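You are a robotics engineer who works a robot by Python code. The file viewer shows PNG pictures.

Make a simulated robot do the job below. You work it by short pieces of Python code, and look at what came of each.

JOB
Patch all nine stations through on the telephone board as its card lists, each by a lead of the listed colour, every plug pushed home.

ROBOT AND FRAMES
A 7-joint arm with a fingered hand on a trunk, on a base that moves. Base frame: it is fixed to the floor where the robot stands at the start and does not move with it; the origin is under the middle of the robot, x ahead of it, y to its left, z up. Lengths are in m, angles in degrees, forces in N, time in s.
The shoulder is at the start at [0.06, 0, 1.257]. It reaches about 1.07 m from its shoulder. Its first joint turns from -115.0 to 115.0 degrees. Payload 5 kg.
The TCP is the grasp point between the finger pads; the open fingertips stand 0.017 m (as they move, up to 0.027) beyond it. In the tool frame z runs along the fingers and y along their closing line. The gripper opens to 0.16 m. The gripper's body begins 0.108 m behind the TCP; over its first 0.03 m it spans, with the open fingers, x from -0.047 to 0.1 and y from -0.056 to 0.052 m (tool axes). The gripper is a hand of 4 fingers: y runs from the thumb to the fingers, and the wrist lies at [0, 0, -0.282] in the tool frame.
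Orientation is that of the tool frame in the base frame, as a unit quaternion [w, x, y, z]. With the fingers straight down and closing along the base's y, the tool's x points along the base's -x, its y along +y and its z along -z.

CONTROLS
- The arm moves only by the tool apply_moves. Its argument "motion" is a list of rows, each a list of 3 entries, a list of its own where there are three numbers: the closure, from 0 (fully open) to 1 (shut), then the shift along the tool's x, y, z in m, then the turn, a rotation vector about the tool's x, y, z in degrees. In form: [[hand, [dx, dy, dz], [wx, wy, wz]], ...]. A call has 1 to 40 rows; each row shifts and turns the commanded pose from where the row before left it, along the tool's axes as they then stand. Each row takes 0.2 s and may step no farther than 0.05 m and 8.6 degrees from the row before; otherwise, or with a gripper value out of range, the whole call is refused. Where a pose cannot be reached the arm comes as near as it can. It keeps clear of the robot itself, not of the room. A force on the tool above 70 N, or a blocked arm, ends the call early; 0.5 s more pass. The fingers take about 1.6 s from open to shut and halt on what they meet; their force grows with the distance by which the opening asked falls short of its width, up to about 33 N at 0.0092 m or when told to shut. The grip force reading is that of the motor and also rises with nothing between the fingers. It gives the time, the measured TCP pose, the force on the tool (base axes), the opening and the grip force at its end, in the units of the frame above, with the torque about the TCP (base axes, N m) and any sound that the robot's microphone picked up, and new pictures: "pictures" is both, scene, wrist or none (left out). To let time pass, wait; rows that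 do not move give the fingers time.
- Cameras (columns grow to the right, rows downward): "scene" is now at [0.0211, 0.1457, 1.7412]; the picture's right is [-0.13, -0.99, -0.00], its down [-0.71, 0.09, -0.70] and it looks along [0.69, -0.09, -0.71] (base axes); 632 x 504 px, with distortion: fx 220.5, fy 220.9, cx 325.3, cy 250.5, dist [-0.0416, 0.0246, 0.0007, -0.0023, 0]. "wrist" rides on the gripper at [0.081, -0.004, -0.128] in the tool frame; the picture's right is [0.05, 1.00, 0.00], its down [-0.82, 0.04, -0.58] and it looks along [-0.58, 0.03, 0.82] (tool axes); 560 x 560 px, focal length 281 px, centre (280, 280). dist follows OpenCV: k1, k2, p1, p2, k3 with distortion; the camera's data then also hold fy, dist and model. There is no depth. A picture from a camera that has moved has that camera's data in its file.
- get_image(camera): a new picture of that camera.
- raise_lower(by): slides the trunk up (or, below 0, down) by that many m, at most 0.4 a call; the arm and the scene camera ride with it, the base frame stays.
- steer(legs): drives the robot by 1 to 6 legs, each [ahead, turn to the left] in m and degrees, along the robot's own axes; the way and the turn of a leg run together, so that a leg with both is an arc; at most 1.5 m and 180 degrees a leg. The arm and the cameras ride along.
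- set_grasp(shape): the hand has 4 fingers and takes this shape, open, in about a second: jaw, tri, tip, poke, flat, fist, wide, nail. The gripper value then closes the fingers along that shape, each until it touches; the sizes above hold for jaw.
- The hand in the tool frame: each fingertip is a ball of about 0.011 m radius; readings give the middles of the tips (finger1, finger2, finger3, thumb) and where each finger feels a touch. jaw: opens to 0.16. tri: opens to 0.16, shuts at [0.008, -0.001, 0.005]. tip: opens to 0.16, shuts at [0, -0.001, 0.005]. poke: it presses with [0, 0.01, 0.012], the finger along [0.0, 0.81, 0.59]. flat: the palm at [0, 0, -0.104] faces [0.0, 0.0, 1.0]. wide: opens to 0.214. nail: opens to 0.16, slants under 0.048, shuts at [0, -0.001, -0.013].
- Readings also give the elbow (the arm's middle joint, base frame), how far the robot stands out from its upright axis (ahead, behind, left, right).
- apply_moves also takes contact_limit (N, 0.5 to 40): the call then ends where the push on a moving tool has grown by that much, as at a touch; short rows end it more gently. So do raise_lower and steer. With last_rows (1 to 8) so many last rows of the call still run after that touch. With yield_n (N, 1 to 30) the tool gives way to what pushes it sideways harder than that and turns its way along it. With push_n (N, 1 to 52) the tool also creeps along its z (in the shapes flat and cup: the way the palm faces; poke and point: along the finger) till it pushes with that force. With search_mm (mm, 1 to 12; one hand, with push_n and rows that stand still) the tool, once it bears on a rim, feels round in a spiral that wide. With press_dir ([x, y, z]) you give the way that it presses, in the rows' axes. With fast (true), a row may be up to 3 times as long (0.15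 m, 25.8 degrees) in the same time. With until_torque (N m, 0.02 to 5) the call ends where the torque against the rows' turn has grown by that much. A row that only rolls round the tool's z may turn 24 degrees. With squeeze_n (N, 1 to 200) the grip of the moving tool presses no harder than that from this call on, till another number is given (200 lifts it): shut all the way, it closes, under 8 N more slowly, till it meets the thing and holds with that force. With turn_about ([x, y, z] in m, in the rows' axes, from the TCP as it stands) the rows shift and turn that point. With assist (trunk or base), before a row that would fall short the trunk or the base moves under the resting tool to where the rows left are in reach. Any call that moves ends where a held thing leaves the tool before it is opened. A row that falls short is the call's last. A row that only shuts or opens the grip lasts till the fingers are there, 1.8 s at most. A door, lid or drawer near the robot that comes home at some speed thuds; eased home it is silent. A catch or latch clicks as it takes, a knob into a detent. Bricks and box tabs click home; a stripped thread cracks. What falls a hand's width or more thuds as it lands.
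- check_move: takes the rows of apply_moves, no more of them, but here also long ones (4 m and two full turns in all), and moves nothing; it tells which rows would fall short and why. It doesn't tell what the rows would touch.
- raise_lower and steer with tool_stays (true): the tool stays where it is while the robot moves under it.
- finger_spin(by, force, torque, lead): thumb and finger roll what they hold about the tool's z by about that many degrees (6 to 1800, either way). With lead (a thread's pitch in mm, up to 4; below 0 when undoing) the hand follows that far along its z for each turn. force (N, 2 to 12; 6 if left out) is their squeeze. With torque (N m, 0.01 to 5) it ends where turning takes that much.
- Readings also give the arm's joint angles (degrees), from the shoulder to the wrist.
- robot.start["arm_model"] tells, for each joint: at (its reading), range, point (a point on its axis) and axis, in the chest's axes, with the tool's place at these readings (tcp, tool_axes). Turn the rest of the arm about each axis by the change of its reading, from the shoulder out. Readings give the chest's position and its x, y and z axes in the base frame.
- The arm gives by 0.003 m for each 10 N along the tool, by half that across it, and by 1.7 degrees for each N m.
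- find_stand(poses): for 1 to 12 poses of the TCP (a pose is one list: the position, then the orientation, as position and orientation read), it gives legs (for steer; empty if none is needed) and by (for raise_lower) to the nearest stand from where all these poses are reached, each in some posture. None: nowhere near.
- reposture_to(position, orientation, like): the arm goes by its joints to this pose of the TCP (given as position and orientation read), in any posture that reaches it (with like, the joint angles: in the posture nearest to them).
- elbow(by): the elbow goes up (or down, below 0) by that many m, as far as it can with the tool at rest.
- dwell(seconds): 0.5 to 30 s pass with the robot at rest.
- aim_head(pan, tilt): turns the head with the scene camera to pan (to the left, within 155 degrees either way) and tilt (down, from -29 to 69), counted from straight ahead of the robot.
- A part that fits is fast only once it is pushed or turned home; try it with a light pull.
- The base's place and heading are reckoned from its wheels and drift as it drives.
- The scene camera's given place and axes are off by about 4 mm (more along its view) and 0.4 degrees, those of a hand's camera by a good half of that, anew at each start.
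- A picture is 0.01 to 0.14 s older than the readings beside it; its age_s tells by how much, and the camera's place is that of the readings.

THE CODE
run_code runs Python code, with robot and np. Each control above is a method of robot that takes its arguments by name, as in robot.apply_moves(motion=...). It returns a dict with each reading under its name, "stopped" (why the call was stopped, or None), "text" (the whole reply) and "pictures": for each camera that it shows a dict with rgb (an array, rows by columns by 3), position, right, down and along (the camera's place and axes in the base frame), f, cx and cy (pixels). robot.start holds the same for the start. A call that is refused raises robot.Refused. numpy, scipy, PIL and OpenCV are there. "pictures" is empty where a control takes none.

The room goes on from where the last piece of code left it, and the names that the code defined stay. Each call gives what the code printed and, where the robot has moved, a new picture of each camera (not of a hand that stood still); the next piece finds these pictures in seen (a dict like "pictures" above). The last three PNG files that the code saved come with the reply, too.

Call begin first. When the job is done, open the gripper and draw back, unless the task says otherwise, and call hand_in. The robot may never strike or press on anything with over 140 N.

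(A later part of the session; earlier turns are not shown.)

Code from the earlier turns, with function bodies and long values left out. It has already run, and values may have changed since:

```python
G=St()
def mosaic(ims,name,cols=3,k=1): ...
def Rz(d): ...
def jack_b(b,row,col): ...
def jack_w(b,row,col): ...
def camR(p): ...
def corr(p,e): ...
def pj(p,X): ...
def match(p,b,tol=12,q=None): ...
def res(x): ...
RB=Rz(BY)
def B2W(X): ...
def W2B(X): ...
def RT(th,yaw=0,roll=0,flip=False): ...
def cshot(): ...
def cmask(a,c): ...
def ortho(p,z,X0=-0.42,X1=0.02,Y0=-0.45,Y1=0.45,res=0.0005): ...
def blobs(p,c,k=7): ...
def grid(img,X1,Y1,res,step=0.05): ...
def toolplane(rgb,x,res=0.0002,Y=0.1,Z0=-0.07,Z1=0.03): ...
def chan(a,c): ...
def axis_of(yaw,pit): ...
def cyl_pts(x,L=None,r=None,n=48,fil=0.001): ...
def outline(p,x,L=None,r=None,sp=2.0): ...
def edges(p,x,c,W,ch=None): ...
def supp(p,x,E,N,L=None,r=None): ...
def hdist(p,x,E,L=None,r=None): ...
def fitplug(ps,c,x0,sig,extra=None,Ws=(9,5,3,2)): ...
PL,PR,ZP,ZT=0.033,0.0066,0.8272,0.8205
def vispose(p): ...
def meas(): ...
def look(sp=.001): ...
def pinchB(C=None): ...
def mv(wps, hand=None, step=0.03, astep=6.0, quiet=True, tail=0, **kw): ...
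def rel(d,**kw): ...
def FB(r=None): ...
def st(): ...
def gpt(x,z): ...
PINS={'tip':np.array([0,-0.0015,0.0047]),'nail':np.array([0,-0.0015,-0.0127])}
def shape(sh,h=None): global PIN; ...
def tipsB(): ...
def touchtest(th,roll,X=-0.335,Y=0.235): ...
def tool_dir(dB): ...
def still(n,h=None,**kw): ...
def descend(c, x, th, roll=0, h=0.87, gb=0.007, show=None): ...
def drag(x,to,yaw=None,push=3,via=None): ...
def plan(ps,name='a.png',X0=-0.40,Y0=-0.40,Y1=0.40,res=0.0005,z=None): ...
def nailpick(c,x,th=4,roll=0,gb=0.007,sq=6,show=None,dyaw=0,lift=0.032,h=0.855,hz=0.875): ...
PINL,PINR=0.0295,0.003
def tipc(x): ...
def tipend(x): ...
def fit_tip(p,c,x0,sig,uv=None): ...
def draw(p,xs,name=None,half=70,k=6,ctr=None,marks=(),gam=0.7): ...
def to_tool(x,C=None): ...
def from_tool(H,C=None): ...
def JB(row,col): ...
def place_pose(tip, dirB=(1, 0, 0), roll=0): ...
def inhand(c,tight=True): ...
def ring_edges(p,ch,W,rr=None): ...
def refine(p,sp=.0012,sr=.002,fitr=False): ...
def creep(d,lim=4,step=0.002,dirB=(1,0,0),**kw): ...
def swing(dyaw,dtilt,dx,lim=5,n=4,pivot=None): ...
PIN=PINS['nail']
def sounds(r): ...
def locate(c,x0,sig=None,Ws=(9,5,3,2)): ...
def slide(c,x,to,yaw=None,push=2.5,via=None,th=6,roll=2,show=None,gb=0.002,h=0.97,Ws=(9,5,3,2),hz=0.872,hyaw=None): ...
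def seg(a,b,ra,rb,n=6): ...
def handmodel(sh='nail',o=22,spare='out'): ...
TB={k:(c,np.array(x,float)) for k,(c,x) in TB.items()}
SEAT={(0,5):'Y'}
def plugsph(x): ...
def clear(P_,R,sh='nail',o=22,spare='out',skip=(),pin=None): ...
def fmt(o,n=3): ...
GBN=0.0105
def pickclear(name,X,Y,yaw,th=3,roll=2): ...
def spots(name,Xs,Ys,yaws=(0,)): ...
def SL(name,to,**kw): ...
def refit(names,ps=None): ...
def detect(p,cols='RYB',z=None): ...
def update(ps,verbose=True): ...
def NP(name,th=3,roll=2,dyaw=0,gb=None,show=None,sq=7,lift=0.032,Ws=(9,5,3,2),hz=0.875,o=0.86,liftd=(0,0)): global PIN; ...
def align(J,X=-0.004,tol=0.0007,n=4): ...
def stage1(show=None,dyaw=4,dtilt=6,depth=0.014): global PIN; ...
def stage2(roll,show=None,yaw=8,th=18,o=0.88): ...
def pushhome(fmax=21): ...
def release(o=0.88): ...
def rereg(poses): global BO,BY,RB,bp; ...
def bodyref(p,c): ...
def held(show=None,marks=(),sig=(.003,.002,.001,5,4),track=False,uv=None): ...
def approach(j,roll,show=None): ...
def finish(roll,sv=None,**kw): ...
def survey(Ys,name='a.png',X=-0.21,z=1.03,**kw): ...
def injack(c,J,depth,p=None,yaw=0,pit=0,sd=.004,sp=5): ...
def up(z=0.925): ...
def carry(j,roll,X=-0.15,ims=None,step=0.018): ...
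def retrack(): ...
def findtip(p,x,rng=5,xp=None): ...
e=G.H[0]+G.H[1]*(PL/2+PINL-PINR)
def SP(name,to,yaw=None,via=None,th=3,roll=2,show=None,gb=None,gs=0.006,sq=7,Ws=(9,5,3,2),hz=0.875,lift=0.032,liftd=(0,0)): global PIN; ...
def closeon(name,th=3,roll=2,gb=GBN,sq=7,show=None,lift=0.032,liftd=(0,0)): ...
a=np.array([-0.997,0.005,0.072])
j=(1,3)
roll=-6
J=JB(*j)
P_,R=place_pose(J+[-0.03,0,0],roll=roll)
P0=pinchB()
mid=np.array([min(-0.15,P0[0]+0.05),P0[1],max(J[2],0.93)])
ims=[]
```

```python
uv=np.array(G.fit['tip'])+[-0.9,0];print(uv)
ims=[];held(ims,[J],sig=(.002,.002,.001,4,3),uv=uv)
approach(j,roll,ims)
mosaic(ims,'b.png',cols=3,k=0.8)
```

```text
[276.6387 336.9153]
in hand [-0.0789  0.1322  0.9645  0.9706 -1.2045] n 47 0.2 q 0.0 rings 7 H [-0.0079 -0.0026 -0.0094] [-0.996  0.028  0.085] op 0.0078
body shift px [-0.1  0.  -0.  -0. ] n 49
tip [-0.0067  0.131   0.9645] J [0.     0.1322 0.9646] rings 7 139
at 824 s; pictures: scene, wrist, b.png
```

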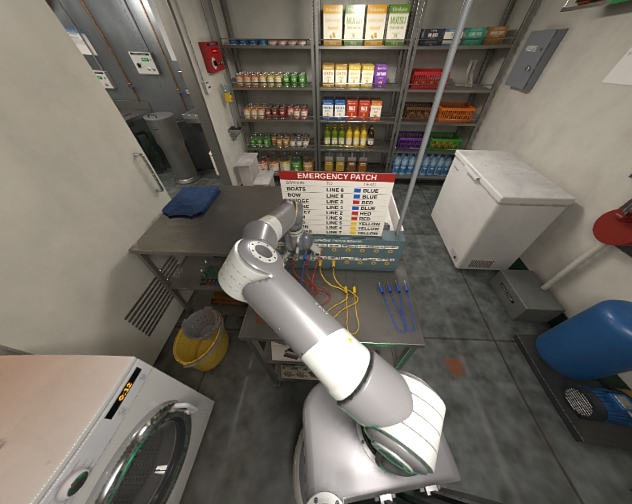

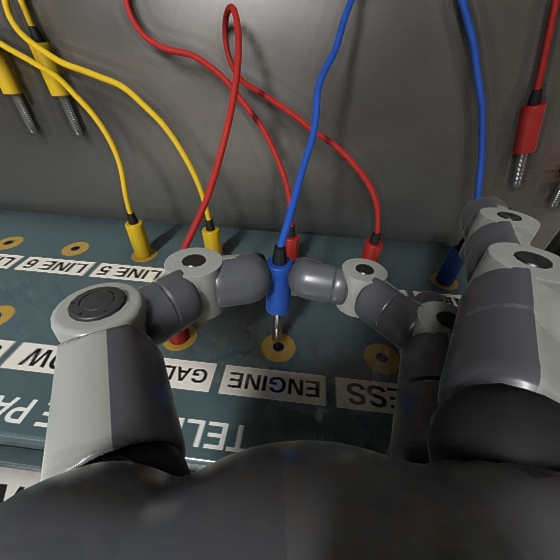

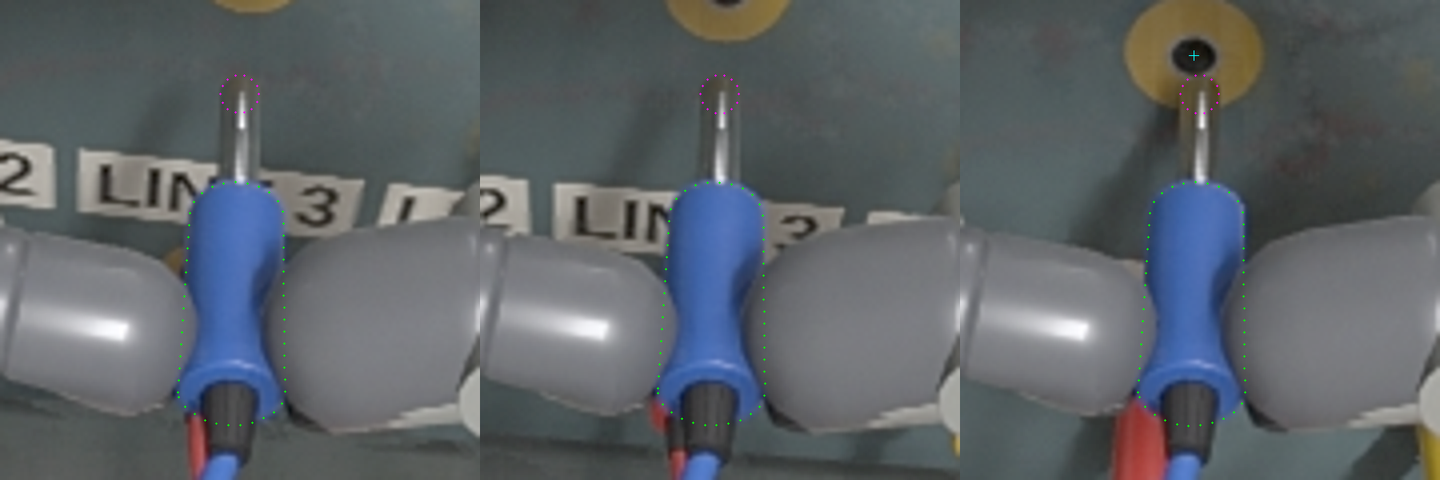

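```python
finish(-6,[0.2,0.0])
```

```text
aligned [-3.3  0.1  0.4] [0.2 0.2] rings 7 1
fed [ 6.1  0.4 -0.3] F [ 0.2 -0.5  0.2] [None, [-0.0003, 0.0052, -0.0095], None, [-0.0006, -0.0076, -0.0109]]
t 829.4 pinch [-0.0378  0.1328  0.9631] meas [-0.0425  0.1335  0.9628] F [-12.3  -0.7   0.9] op 0.006 ff 15.2 stop None {'touch': [None, [0.0017, 0.0051, -0.0102], None, [0.0006, -0.009, -0.0105]]}
in jack: depth 10.2 yaw -0.7 pitch 0.0 n 40 0.28 pinch [-0.0427  0.1331  0.9637]
in jack: depth 10.9 yaw -0.5 pitch -0.0 n 66 0.25 pinch [-0.044   0.1341  0.9676]
at boot [-0.5 -0.2 -0.2] rings 8 F [ 0.1 -0.2 -0.4] None
t 835.5 pinch [-0.0597  0.132   0.9648] meas [-0.0597  0.1315  0.9651] F [-0.4 -0.3  0.2] op 0.0013 ff 21.7 stop None {'touch': [None, [-0.0004, 0.0006, -0.0121], None, [-0.0036, -0.0054, -0.0129]]}
push -57.4:-3 -54.2:-3 -53.2:-6 -50.8:-10 -48.3:-11 -44.9:-11 -43.0:-10 -41.5:-15*snap -41.2:-19 F [-19.1  -1.7   0.2] op 0.0015 [None, [0.0, 0.0021, -0.0126], None, [-0.0063, -0.0067, -0.0124]]
HOME (1, 3) ('B1b', 'B')
R1a -> [-0.094  0.345  8.725]
R3a -> [-0.287  0.152  8.841]
Y2a -> [-0.288  0.023 -0.758]
seen ['R1a', 'R1b', 'R3a', 'Y1a', 'Y2a', 'Y3a', 'Y3b']
at 849 s; pictures: scene, wrist, b.png, a.png
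```

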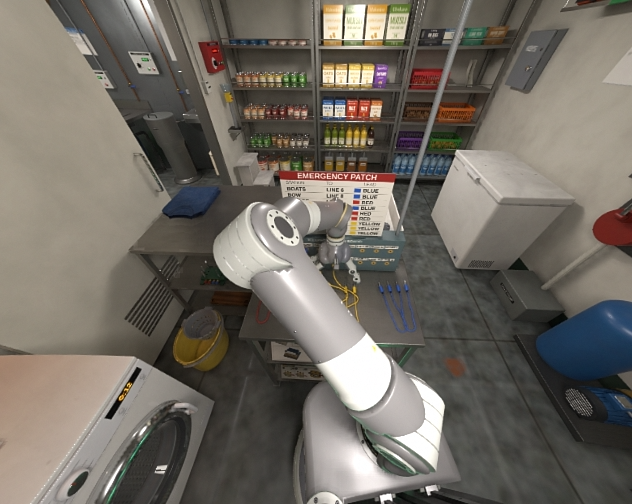

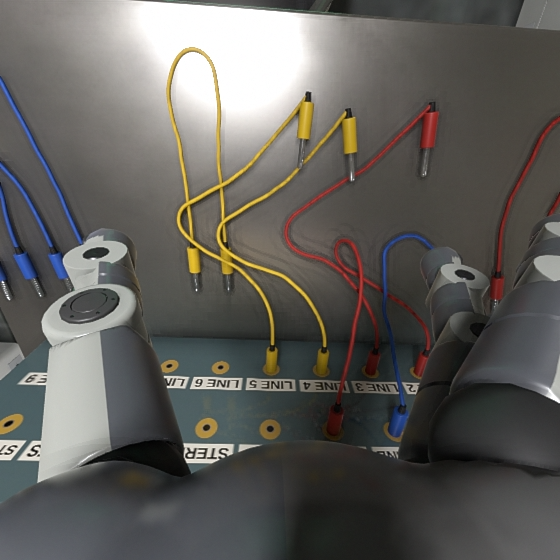

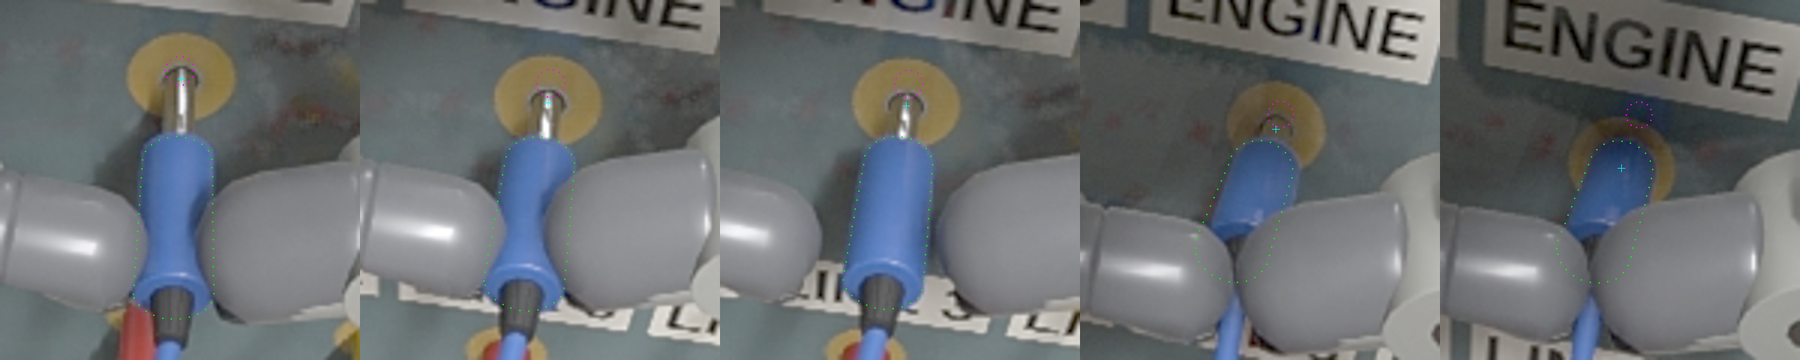

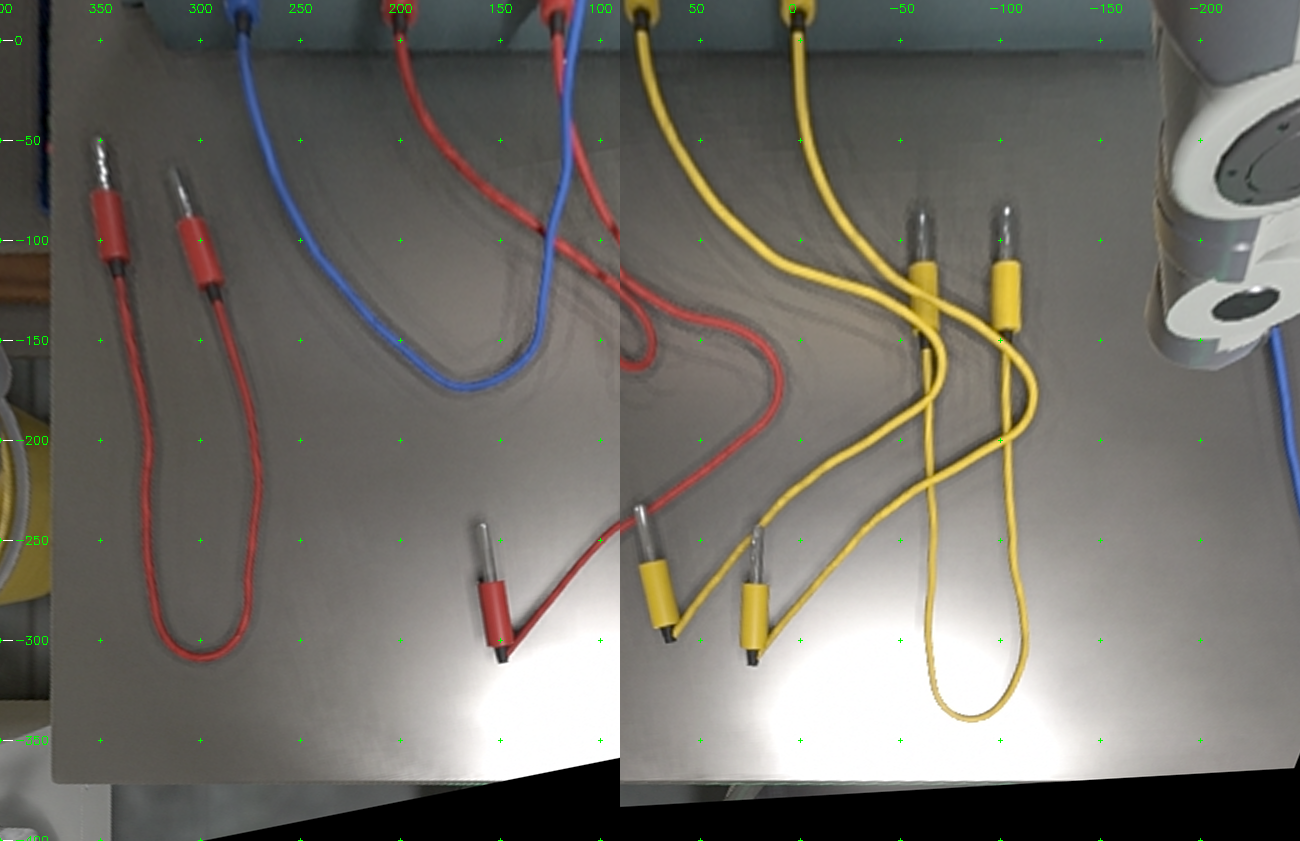

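```python
c,x=TB['Y2a'];print(x, TB['Y1a'])
g=x[:3]-0.006*axis_of(x[3],0)
print(fmt(clear(np.r_[g[:2],0.839],RT(3,x[3],2),o=8,skip=('Y2a',)),5))
print(fmt(clear(np.r_[g[:2],0.83],RT(3,x[3],2),sh='tip',o=14,skip=('Y2a',)),5))
spots('Y2a',[-0.28,-0.30,-0.32],[0.02,0,-0.02,-0.04,-0.06],yaws=(45,60,75))
print(G.r['joint_angles'] if 'joint_angles' in G.r else G.r.keys())
```

```text
[-0.2881  0.0229  0.8272 -0.7578  0.003 ] ('Y', array([-0.277 ,  0.0703,  0.8272, 12.9944,  0.0099]))
[(4, 'finger', 'Y1a'), (5, 'f1', 'R3a'), (6, 'f3', 'R3a'), (43, 'thumb', 'Y1a'), (48, 'f3', 'Y1a')]
[(3, 'finger', 'Y1a'), (13, 'f3', 'R3a'), (13, 'f1', 'R3a'), (44, 'thumb', 'Y1a'), (54, 'f3', 'Y1a')]
yaw 45  Y:   20    0  -20  -40  -60
   X -280    16   28   25   30   43
   X -300    28   43   42   46   56
   X -320    42   56   61   64   72
yaw 60  Y:   20    0  -20  -40  -60
   X -280    26   42   45   54   63
   X -300    35   53   63   70   81
   X -320    48   63   80   87   97
yaw 75  Y:   20    0  -20  -40  -60
   X -280    35   54   55   55   56
   X -300    41   59   72   72   73
   X -320    46   66   85   90   91
dict_keys(['stopped', 'text', 'clock', 'position', 'orientation', 'force', 'mean force', 'moment', 'opening', 'finger_force', 'shape', 'fingertips', 'joint angles', 'elbow', "joints allow a turn about the tool's z of", 'trunk travel left (down, up)', 'robot x, y, heading', 'stands out', 'chest position', 'chest axes', 'head pan, tilt', 'pictures'])
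at 849 s; pictures: none, as the robot has not moved
```

```python
ims=[]
shape('tip')
mv([([-0.285,0.023,0.93],RT(6,0,7))],hand=0.6,step=0.03)
SL('Y2a',[-0.305,-0.005],yaw=55,via=[[-0.30,0.018]],roll=7,show=ims)
mosaic(ims,'b.png',cols=2)
```

```text
plug [-0.2885  0.0236  0.8272 -2.1832  0.0369] 54 0.01 rings 2
t 855.9 pinch [-0.2895  0.0245  0.8408] meas [-0.2895  0.0245  0.8408] F [-0.6  0.7  2.1] op 0.0043 ff 0.1 stop stopped in row 7: the force on the tool changed by as much as was asked; the commanded pose now lies on the row's line, as far along as the tool got {'touch': [None, None, None, [0.0008, -0.0065, 0.012]]}
t 861.5 pinch [-0.3085 -0.0084  0.84  ] meas [-0.3085 -0.0084  0.84  ] F [-0.1  1.2  1.4] op 0.0047 ff 0.0 stop None {'touch': [None, [0.0041, 0.0061, 0.0123], None, None]}
now [-0.3034  0.0009  0.8272 33.7415 -0.0158] 53 0.05
at 863 s; pictures: scene, wrist, b.png
```

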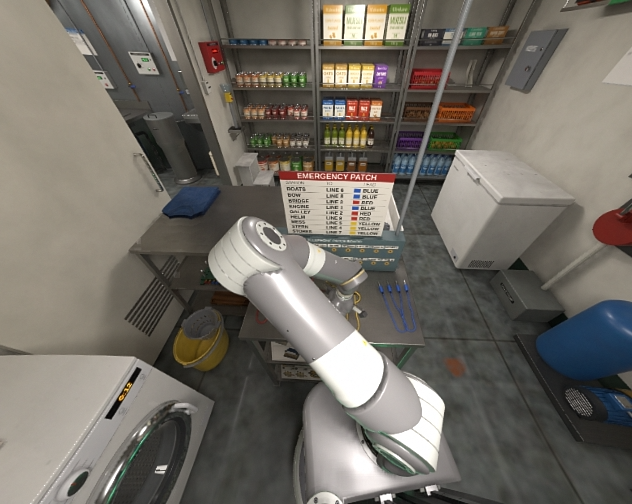

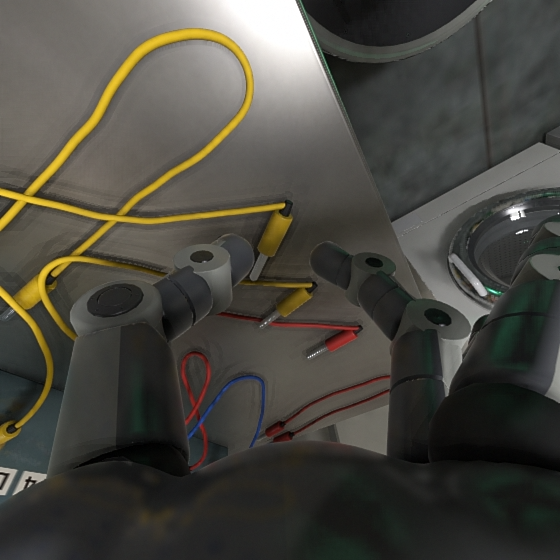

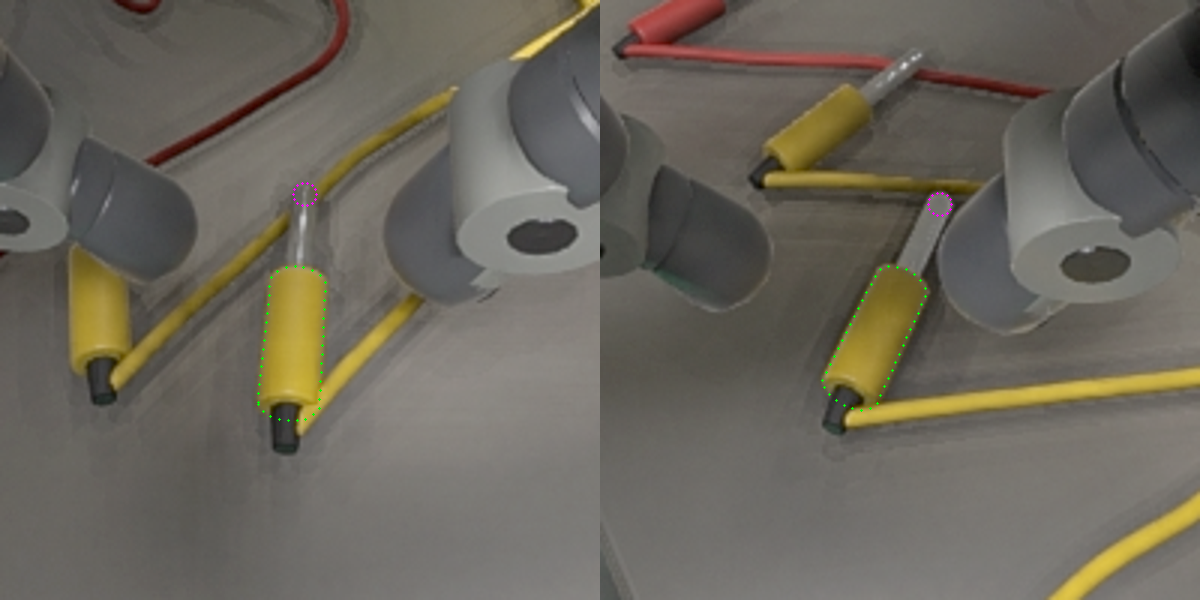

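```python
ims=[]
ok=SP('Y2a',[-0.305,0.0],yaw=88,show=ims)
print(ok,G.r['joint angles'])
if ok: held(ims)
mosaic(ims,'b.png',cols=4,k=0.7)
```

```text
plug [-0.3028  0.0026  0.8272 34.1474  0.0033] 57 0.2 rings 1
t 871.1 pinch [-0.3053 -0.0004  0.8367] meas [-0.3053 -0.0004  0.8367] F [ 0.2 -0.2  2.1] op 0.0068 ff 0.1 stop stopped in row 10: the force on the tool changed by as much as was asked; the commanded pose now lies on the row's line, as far along as the tool got {'touch': [None, [-0.0002, 0.0059, -0.0058], None, [0.0004, -0.0061, -0.0076]]}
t 872.1 pinch [-0.3054 -0.0004  0.8365] meas [-0.3054 -0.0004  0.8365] F [-0.1  0.6  2.2] op 0.0068 ff 0.0 stop None {'touch': [None, [-0.0002, 0.0059, -0.0053], None, [0.0002, -0.0059, -0.0073]]}
t 876.1 pinch [-0.3046 -0.0084  0.8358] meas [-0.3046 -0.0084  0.8358] F [-0.5 -0.4  3.6] op 0.0069 ff 0.0 stop None {'touch': [None, [0.0015, 0.0056, -0.0062], None, [-0.0042, -0.0071, -0.0058]]}
t 878.5 pinch [-0.3023 -0.0091  0.8325] meas [-0.3023 -0.0091  0.8325] F [ 0.2 -0.1  1.4] op 0.0185 ff 0.1 stop None {'touch': [None, None, None, [0.0024, -0.0212, -0.0018]]}
now [-0.3035  0.0012  0.8272 78.6466  0.0035] 39 0.2
in tool [-0.0097 -0.002  -0.0078] dx -0.0008 dyaw -9.5 z 0.8316
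in tool [-0.0115 -0.0004 -0.0075] dx 0.001 dyaw 0.6 z 0.8318
t 882.7 pinch [-0.3038 -0.0093  0.8318] meas [-0.3038 -0.0093  0.8318] F [ 0.5 -0.5  2.2] op 0.0088 ff 6.8 stop None {'touch': [None, [0.001, 0.0047, -0.0104], None, [0.0005, -0.01, -0.0104]]}
t 883.9 pinch [-0.3038 -0.0093  0.8638] meas [-0.303  -0.0104  0.8635] F [ 0.3  0.6 -0.4] op 0.0073 ff 7.0 stop None {'touch': [None, [0.0012, 0.0053, -0.0089], None, [-0.0011, -0.0074, -0.0108]]}
True [-57.1, 57.5, -56.0, 131.4, -80.8, -56.5, -25.7]
tip offset px 2.75 2.5
in hand [-0.3008 -0.0017  0.8604 80.3914 -6.0132] n 22 0.59 q 1.37 rings 0 H [-0.0095 -0.004  -0.008 ] [-0.986  0.026  0.163] op 0.0073
at 884 s; pictures: scene, wrist, b.png
```

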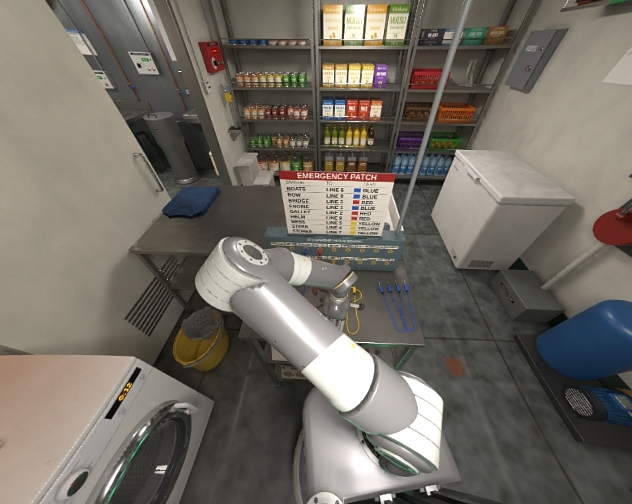

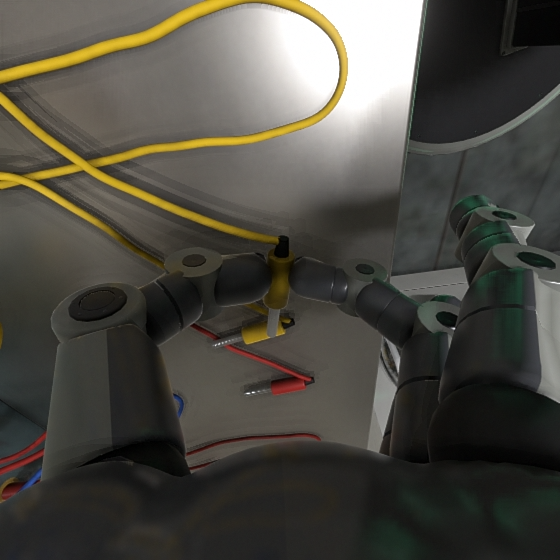

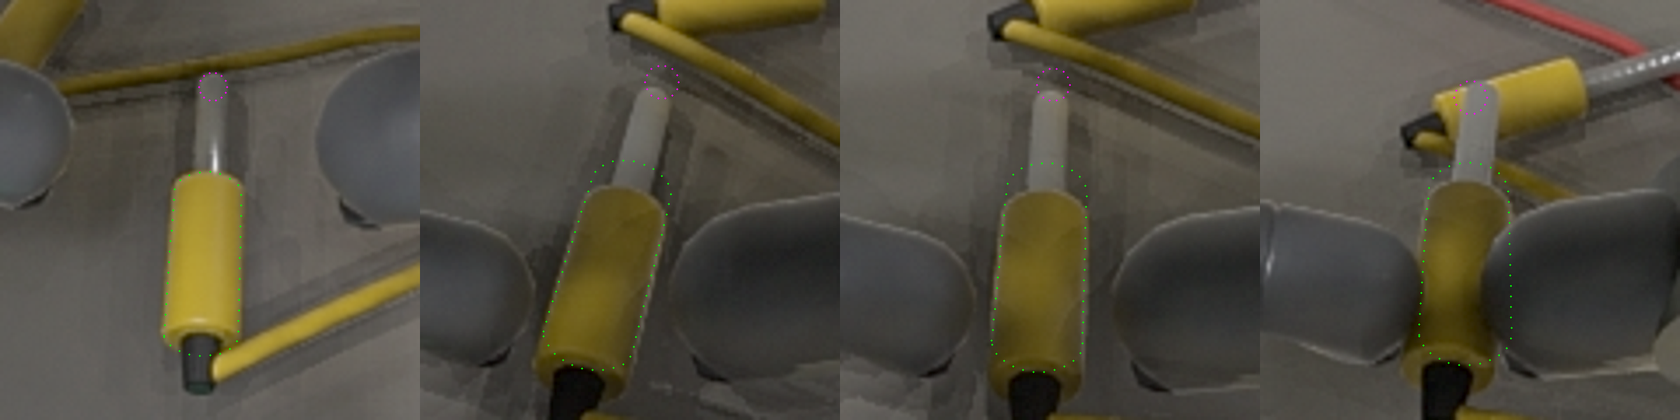

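```python
def bring(j,roll,via=(),H=None,sig=(.003,.002,.001,4,3),step=0.018,d=0.03):
    if H is not None:
        a=np.array(H[1],float);G.H=(np.array(H[0],float),a/np.linalg.norm(a))
    J=JB(*j);P_,R=place_pose(J+[-d,0,0],roll=roll);P0=pinchB();z=max(J[2],0.93)
    wps=list(via) or [(np.array([min(-0.15,P0[0]+0.03),P0[1],z]),None)]
    r=mv(wps+[(np.array([-0.15,J[1],z]),R),(P_,R)],step=step,astep=5,tail=2);st()
    ims=[];held(ims,[J],sig=sig);mosaic(ims,'b.png',cols=1);G.j=j
bring((1,2),-6,via=[(np.array([-0.29,0.0,0.95]),None),(np.array([-0.25,0.10,0.98]),RT(3,40,0))],H=([-0.005,-0.003,-0.0087],[-0.997,0.02,0.08]))
```

```text
OFF by [ 0.0055  0.0029 -0.0034]
t 889.9 pinch [-0.0764  0.2041  0.9646] meas [-0.0764  0.2041  0.9646] F [ 0.2 -0.4 -0. ] op 0.0073 ff 7.2 stop None {'touch': [None, [0.0, 0.0046, -0.0085], None, [0.0004, -0.0072, -0.0107]]}
tip offset px 0.75 -1.75
in hand [-0.0713  0.2022  0.9605 -2.8389  0.6472] n 50 0.38 q 1.3 rings 6 H [-0.004  -0.0031 -0.0089] [-0.997 -0.033  0.073] op 0.0073
at 890 s; pictures: scene, wrist, b.png
```

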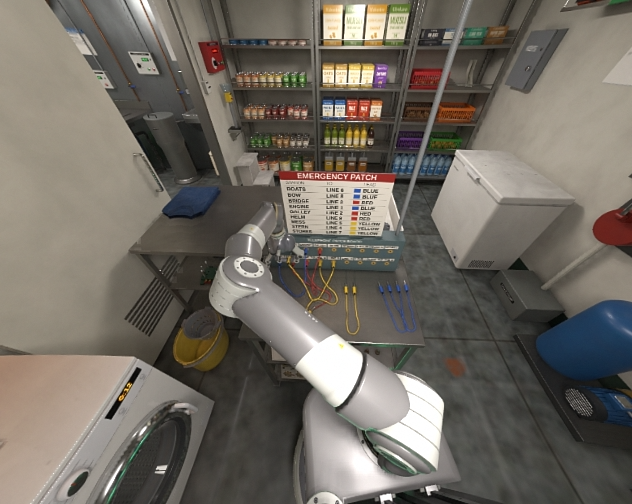

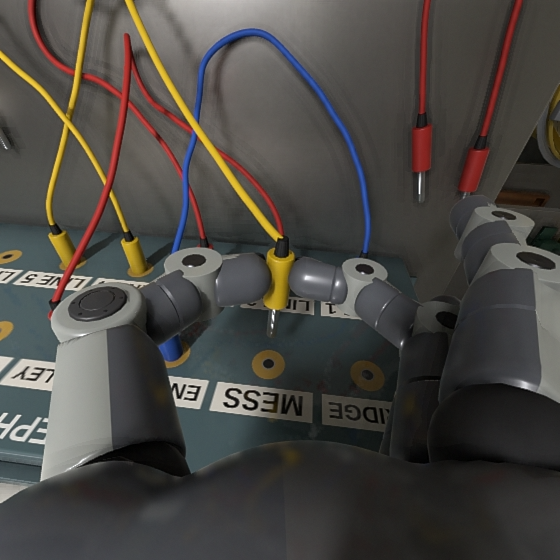

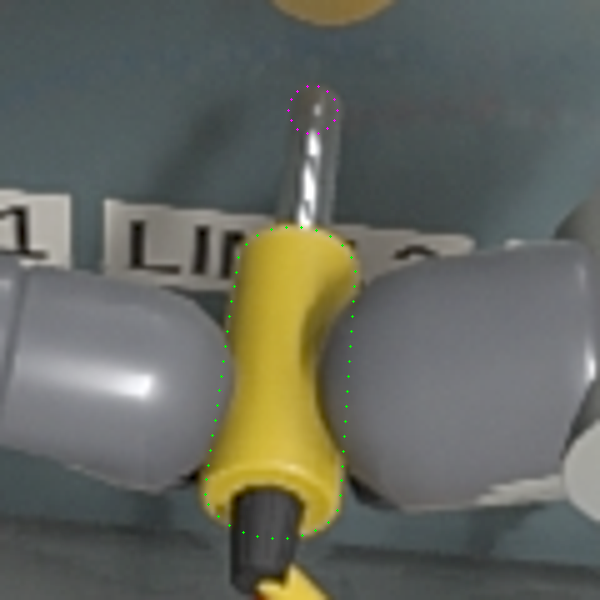

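```python
uv=np.array(G.fit['tip'])+[-0.7,0];J=JB(1,2)
ims=[];held(ims,[J],sig=(.002,.002,.001,4,3),uv=uv)
P_,R=place_pose(J+[0.008,0,0],roll=-6);print(P_,fmt(clear(P_,R,o=10,spare='in'),4),fmt(clear(P_,R,o=10,spare='out'),4))
approach((1,2),-6,ims)
mosaic(ims,'b.png',cols=3,k=0.8);print(G.r['fingertips'],G.r['joint angles'])
```

```text
in hand [-0.0716  0.2022  0.9608 -3.2896  0.7089] n 51 0.24 q 0.0 rings 6 H [-0.0038 -0.0032 -0.0091] [-0.997 -0.041  0.072] op 0.0073
[-0.0421  0.2002  0.9677] [(4, 'f3', 'panel'), (14, 'thumb', '(1, 3)'), (27, 'thumb', 'panel'), (33, 'finger', 'panel')] [(6, 'f3', 'panel'), (14, 'thumb', '(1, 3)'), (27, 'thumb', 'panel'), (33, 'finger', 'panel')]
body shift px [ 0.1 -0.  -0.1 -0. ] n 51
tip [-0.0055  0.1985  0.9649] J [0.     0.1983 0.9646] rings 4 74
[[0.0307, 0.0953, 0.0044], [-0.0002, 0.013, -0.0113], [-0.0299, 0.1036, 0.002], [0.0002, -0.0172, -0.0139]] [-52.0, 71.1, -63.5, 68.8, -100.9, -82.9, 115.1]
at 892 s; pictures: scene, wrist, b.png
```

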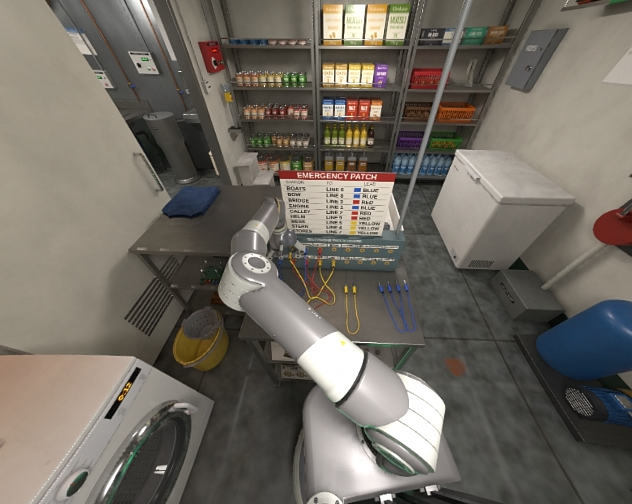

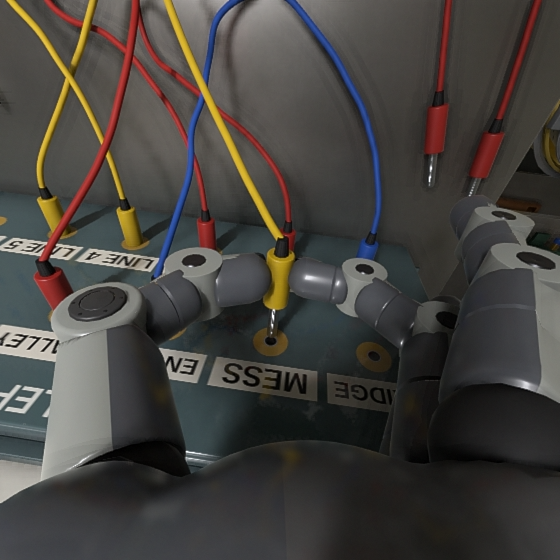

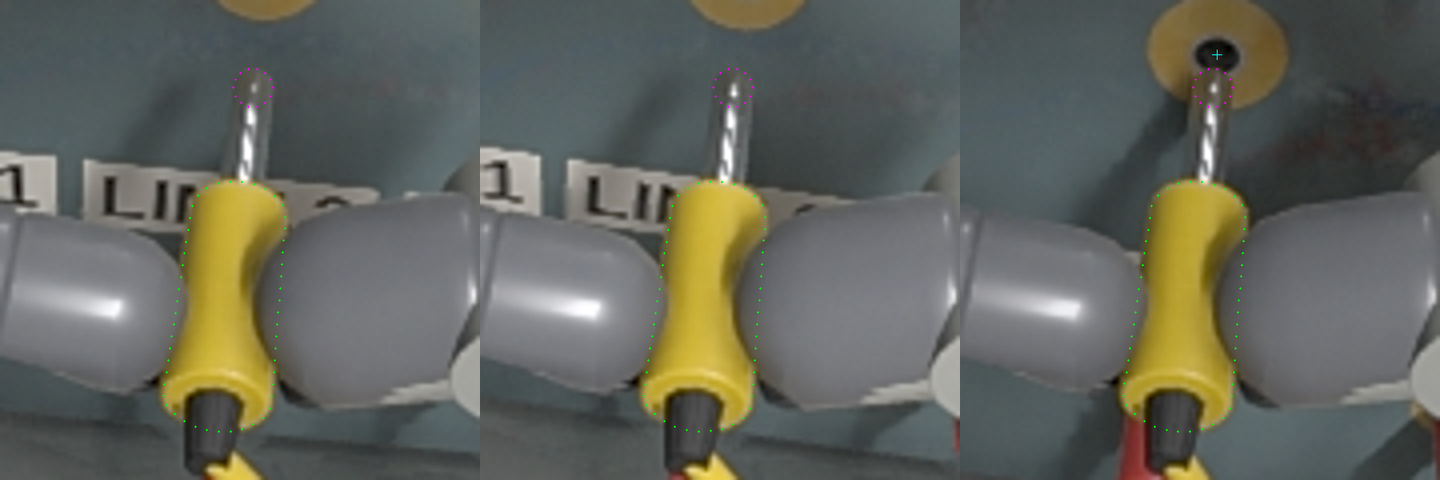

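```python
finish(-6,[0.2,0.0])
```

```text
aligned [-5.5  0.2  0.3] [-0.   0.3] rings 4 0
fed [6.6 0.  0.9] F [-0.7  0.3  0.1] [None, [0.0001, 0.0056, -0.0086], None, [0.0001, -0.0081, -0.011]]
t 896.6 pinch [-0.0338  0.1988  0.9649] meas [-0.0356  0.1988  0.9656] F [-5.5 -0.2  1.2] op 0.0065 ff 14.9 stop None {'touch': [None, [0.0004, 0.0056, -0.0098], None, [0.0, -0.0081, -0.01]]}
in jack: depth 13.6 yaw 0.8 pitch 0.1 n 45 0.46 pinch [-0.0363  0.1981  0.9652]
in jack: depth 13.8 yaw 0.6 pitch 0.1 n 64 0.22 pinch [-0.037   0.1995  0.9675]
at boot [-0.3  0.1 -0.1] rings 8 F [-0.6  0.1 -0. ] None
t 901.8 pinch [-0.0565  0.1984  0.9648] meas [-0.0563  0.1977  0.965 ] F [-0.3 -0.3  0. ] op 0.001 ff 22.1 stop None {'touch': [None, [-0.0001, 0.0004, -0.0126], None, [-0.0031, -0.0058, -0.0125]]}
push -54.6:-4 -53.5:-8 -52.1:-12 -47.9:-11 -45.7:-11 -41.4:-11*snap -40.8:-13 -41.6:-17 -41.4:-19 F [-19.4  -2.4   0.5] op 0.0012 [None, [0.0, 0.0019, -0.0125], None, [-0.006, -0.0074, -0.0122]]
HOME (1, 2) ('Y2a', 'Y')
R3a -> [-0.285  0.148 10.886]
unmatched Y [ -0.26    0.105 -42.412] 38
seen ['R1a', 'R1b', 'R3a', 'Y3a', 'Y3b']
at 916 s; pictures: scene, wrist, b.png, a.png
```

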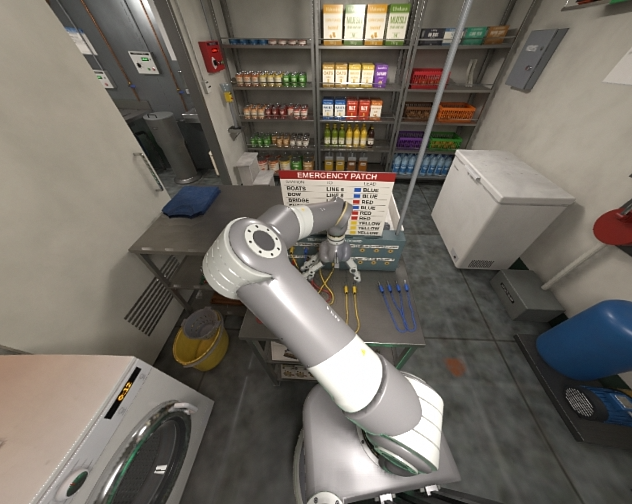

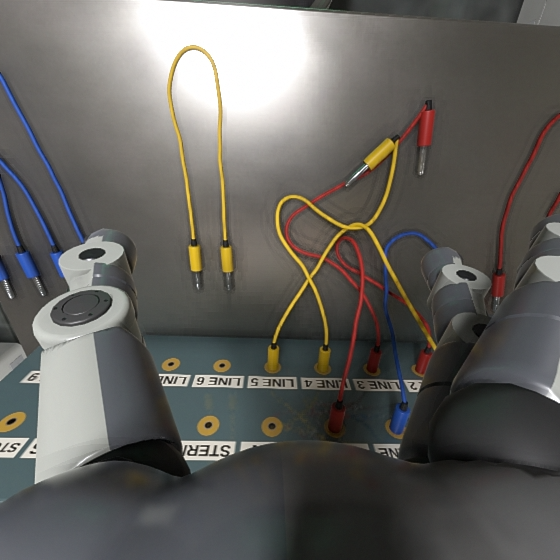

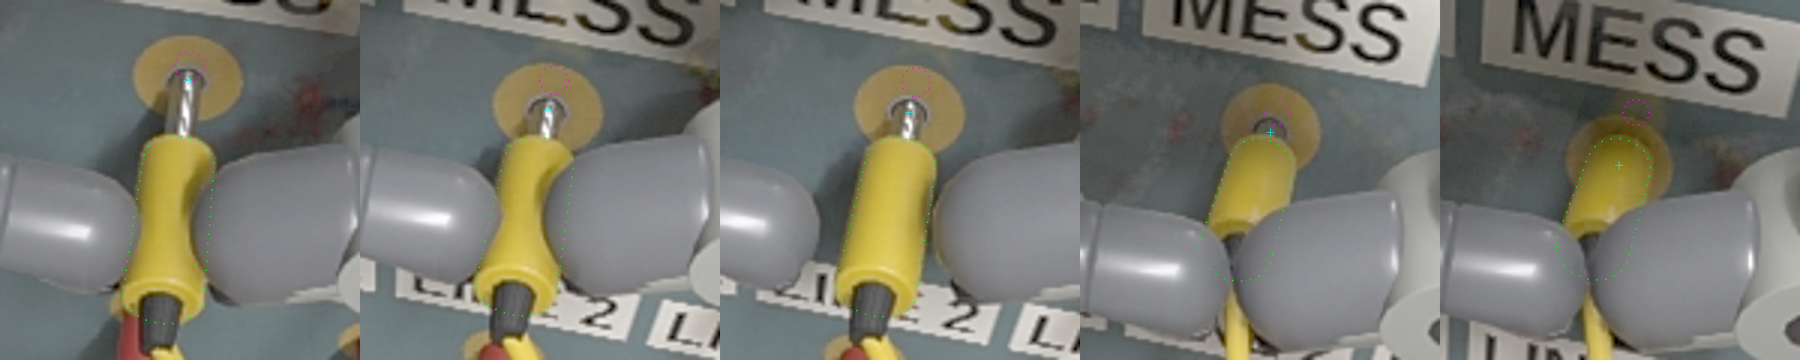

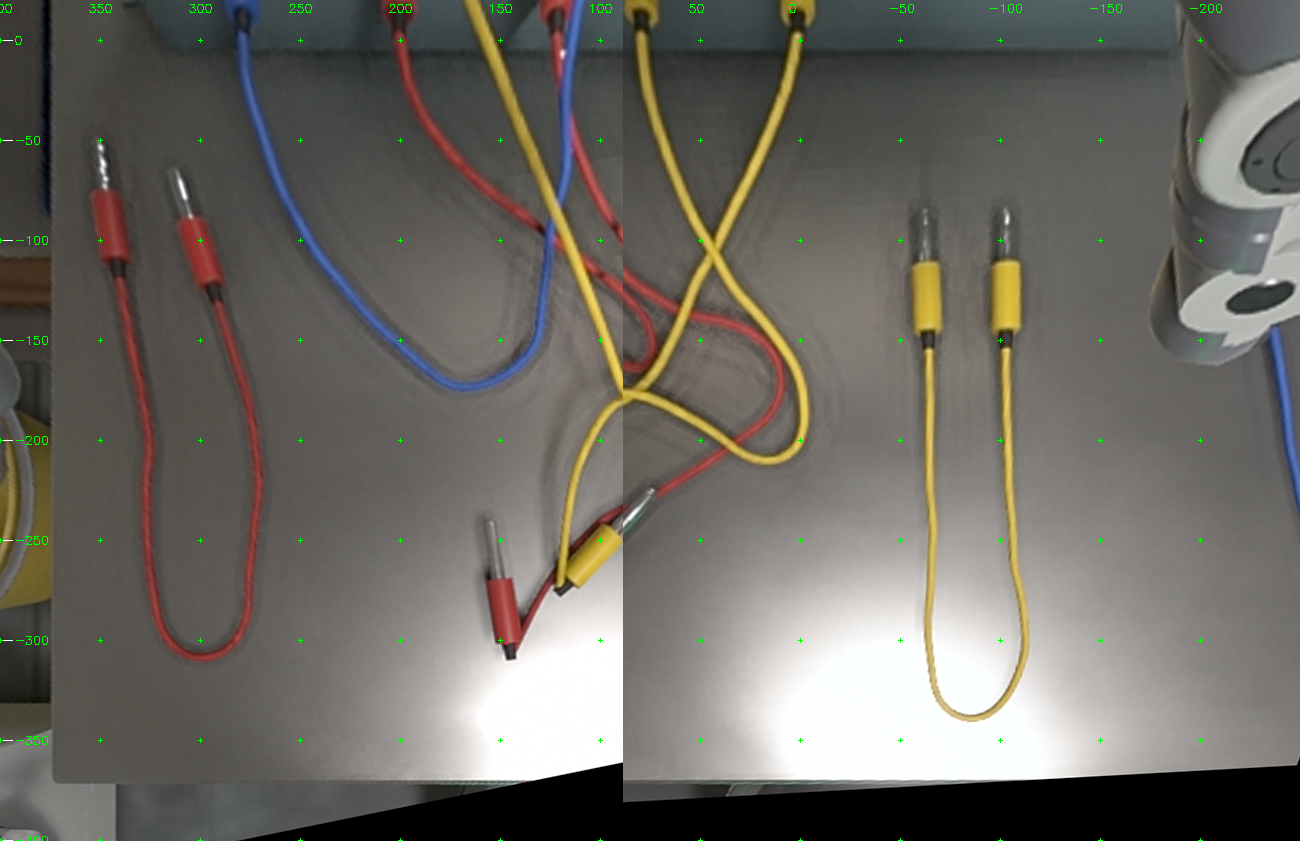

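```python
TB['Y1a']=('Y',np.array([-0.26,0.105,ZP,-42.4,0]))
def jclear(j,extra=(),rolls=(-6,-3,0,2,4,6,10)):
    S0=dict(SEAT);T0=dict(TB)
    for e in extra: SEAT[e]='B'
    TB.clear()
    J=JB(*j)
    for roll in rolls:
        a=clear(J+[-0.047,0,0.003],RT(4,0,roll),o=10,spare='in')+clear(J+[-0.047,0,0.003],RT(4,0,roll),o=10,spare='out')
        b=clear(J+[-0.040,0,0.002],RT(10,4,roll),o=22,spare='in')+clear(J+[-0.040,0,0.002],RT(10,4,roll),o=22,spare='out')
        c=clear(J+[-0.040,0,0.0],RT(18,8,roll),o=2,spare='in')+clear(J+[-0.040,0,0.0],RT(18,8,roll),o=22,spare='out')
        f=lambda o:fmt(sorted(x for x in o if x[2]!='panel'),1)
        print(roll,f(a),f(b),f(c))
    SEAT.clear();SEAT.update(S0);TB.update(T0)
print('L6 with L7');jclear((0,6),[(0,7)])
print('L6 alone');jclear((0,6))
print('L7 alone');jclear((0,7))
print('T5');jclear((1,5),[(0,6),(0,7)])
print('T5 gap');jclear((1,5),[(0,6),(0,7),(1,6)])
```

```text
L6 with L7
-6 [(-8, 'f3', '(0, 4)')] [(-11, 'f3', '(0, 4)')] [(-13, 'f3', '(0, 4)')]
-3 [(-11, 'f3', '(0, 4)')] [(-13, 'f3', '(0, 4)')] [(-12, 'f3', '(0, 4)')]
0 [(-9, 'f3', '(0, 4)')] [(-8, 'f3', '(0, 4)')] [(-6, 'f3', '(0, 4)')]
2 [(-5, 'f3', '(0, 4)')] [(-4, 'f3', '(0, 4)')] [(-2, 'f3', '(0, 4)')]
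4 [(-1, 'f3', '(0, 4)')] [(0, 'f3', '(0, 4)')] [(-1, 'thumb', '(0, 7)')]
6 [(3, 'f3', '(0, 4)')] [(0, 'thumb', '(0, 7)')] [(-2, 'thumb', '(0, 7)')]
10 [(4, 'thumb', '(0, 7)')] [(-3, 'thumb', '(0, 7)')] [(-5, 'thumb', '(0, 7)')]
L6 alone
-6 [(-8, 'f3', '(0, 4)')] [(-11, 'f3', '(0, 4)')] [(-13, 'f3', '(0, 4)')]
-3 [(-11, 'f3', '(0, 4)')] [(-13, 'f3', '(0, 4)')] [(-12, 'f3', '(0, 4)')]
0 [(-9, 'f3', '(0, 4)')] [(-8, 'f3', '(0, 4)')] [(-6, 'f3', '(0, 4)')]
2 [(-5, 'f3', '(0, 4)')] [(-4, 'f3', '(0, 4)')] [(-2, 'f3', '(0, 4)')]
4 [(-1, 'f3', '(0, 4)')] [(0, 'f3', '(0, 4)')] [(2, 'f3', '(0, 4)')]
6 [(3, 'f3', '(0, 4)')] [(5, 'f3', '(0, 4)')] [(6, 'f3', '(0, 4)')]
10 [(9, 'f3', '(0, 5)')] [(12, 'f3', '(0, 5)')] [(14, 'f3', '(0, 5)')]
L7 alone
-6 [(-8, 'f3', '(0, 5)')] [(-11, 'f3', '(0, 5)')] [(-13, 'f3', '(0, 5)')]
-3 [(-11, 'f3', '(0, 5)')] [(-13, 'f3', '(0, 5)')] [(-12, 'f3', '(0, 5)')]
0 [(-9, 'f3', '(0, 5)')] [(-8, 'f3', '(0, 5)')] [(-6, 'f3', '(0, 5)')]
2 [(-5, 'f3', '(0, 5)')] [(-4, 'f3', '(0, 5)')] [(-2, 'f3', '(0, 5)')]
4 [(-1, 'f3', '(0, 5)')] [(0, 'f3', '(0, 5)')] [(2, 'f3', '(0, 5)')]
6 [(3, 'f3', '(0, 5)')] [(5, 'f3', '(0, 5)')] [(6, 'f3', '(0, 5)')]
10 [(12, 'f3', '(0, 5)')] [(13, 'f3', '(0, 5)')] [(15, 'f3', '(0, 5)')]
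T5
-6 [(-8, 'f3', '(1, 3)')] [(-11, 'f3', '(1, 3)')] [(-13, 'f3', '(1, 3)')]
-3 [(-11, 'f3', '(1, 3)')] [(-13, 'f3', '(1, 3)')] [(-12, 'f3', '(1, 3)')]
0 [(-9, 'f3', '(1, 3)')] [(-8, 'f3', '(1, 3)')] [(-6, 'f3', '(1, 3)')]
2 [(-5, 'f3', '(1, 3)')] [(-4, 'f3', '(1, 3)')] [(-2, 'f3', '(1, 3)')]
4 [(-1, 'f3', '(1, 3)')] [(0, 'f3', '(1, 3)')] [(2, 'f3', '(1, 3)')]
6 [(3, 'f3', '(1, 3)')] [(5, 'f3', '(1, 3)')] [(6, 'f3', '(1, 3)')]
10 [(9, 'f3', '(1, 4)')] [(12, 'f3', '(1, 4)')] [(14, 'f3', '(1, 4)')]
T5 gap
-6 [(-8, 'f3', '(1, 3)')] [(-11, 'f3', '(1, 3)')] [(-13, 'f3', '(1, 3)')]
-3 [(-11, 'f3', '(1, 3)')] [(-13, 'f3', '(1, 3)')] [(-12, 'f3', '(1, 3)')]
0 [(-9, 'f3', '(1, 3)')] [(-8, 'f3', '(1, 3)')] [(-6, 'f3', '(1, 3)')]
2 [(-5, 'f3', '(1, 3)')] [(-4, 'f3', '(1, 3)')] [(-2, 'f3', '(1, 3)')]
4 [(-1, 'f3', '(1, 3)')] [(0, 'f3', '(1, 3)')] [(-1, 'thumb', '(1, 6)')]
6 [(3, 'f3', '(1, 3)')] [(0, 'thumb', '(1, 6)')] [(-2, 'thumb', '(1, 6)')]
10 [(4, 'thumb', '(1, 6)')] [(-3, 'thumb', '(1, 6)')] [(-5, 'thumb', '(1, 6)')]
at 916 s; pictures: none, as the robot has not moved
```

```python
survey([-0.12,-0.27]);update(G.sv)
```

```text
seen ['B2a', 'B2b', 'B3a', 'B3b', 'R3a', 'Y1a', 'Y3a', 'Y3b']
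at 919 s; pictures: scene, wrist, a.png
```

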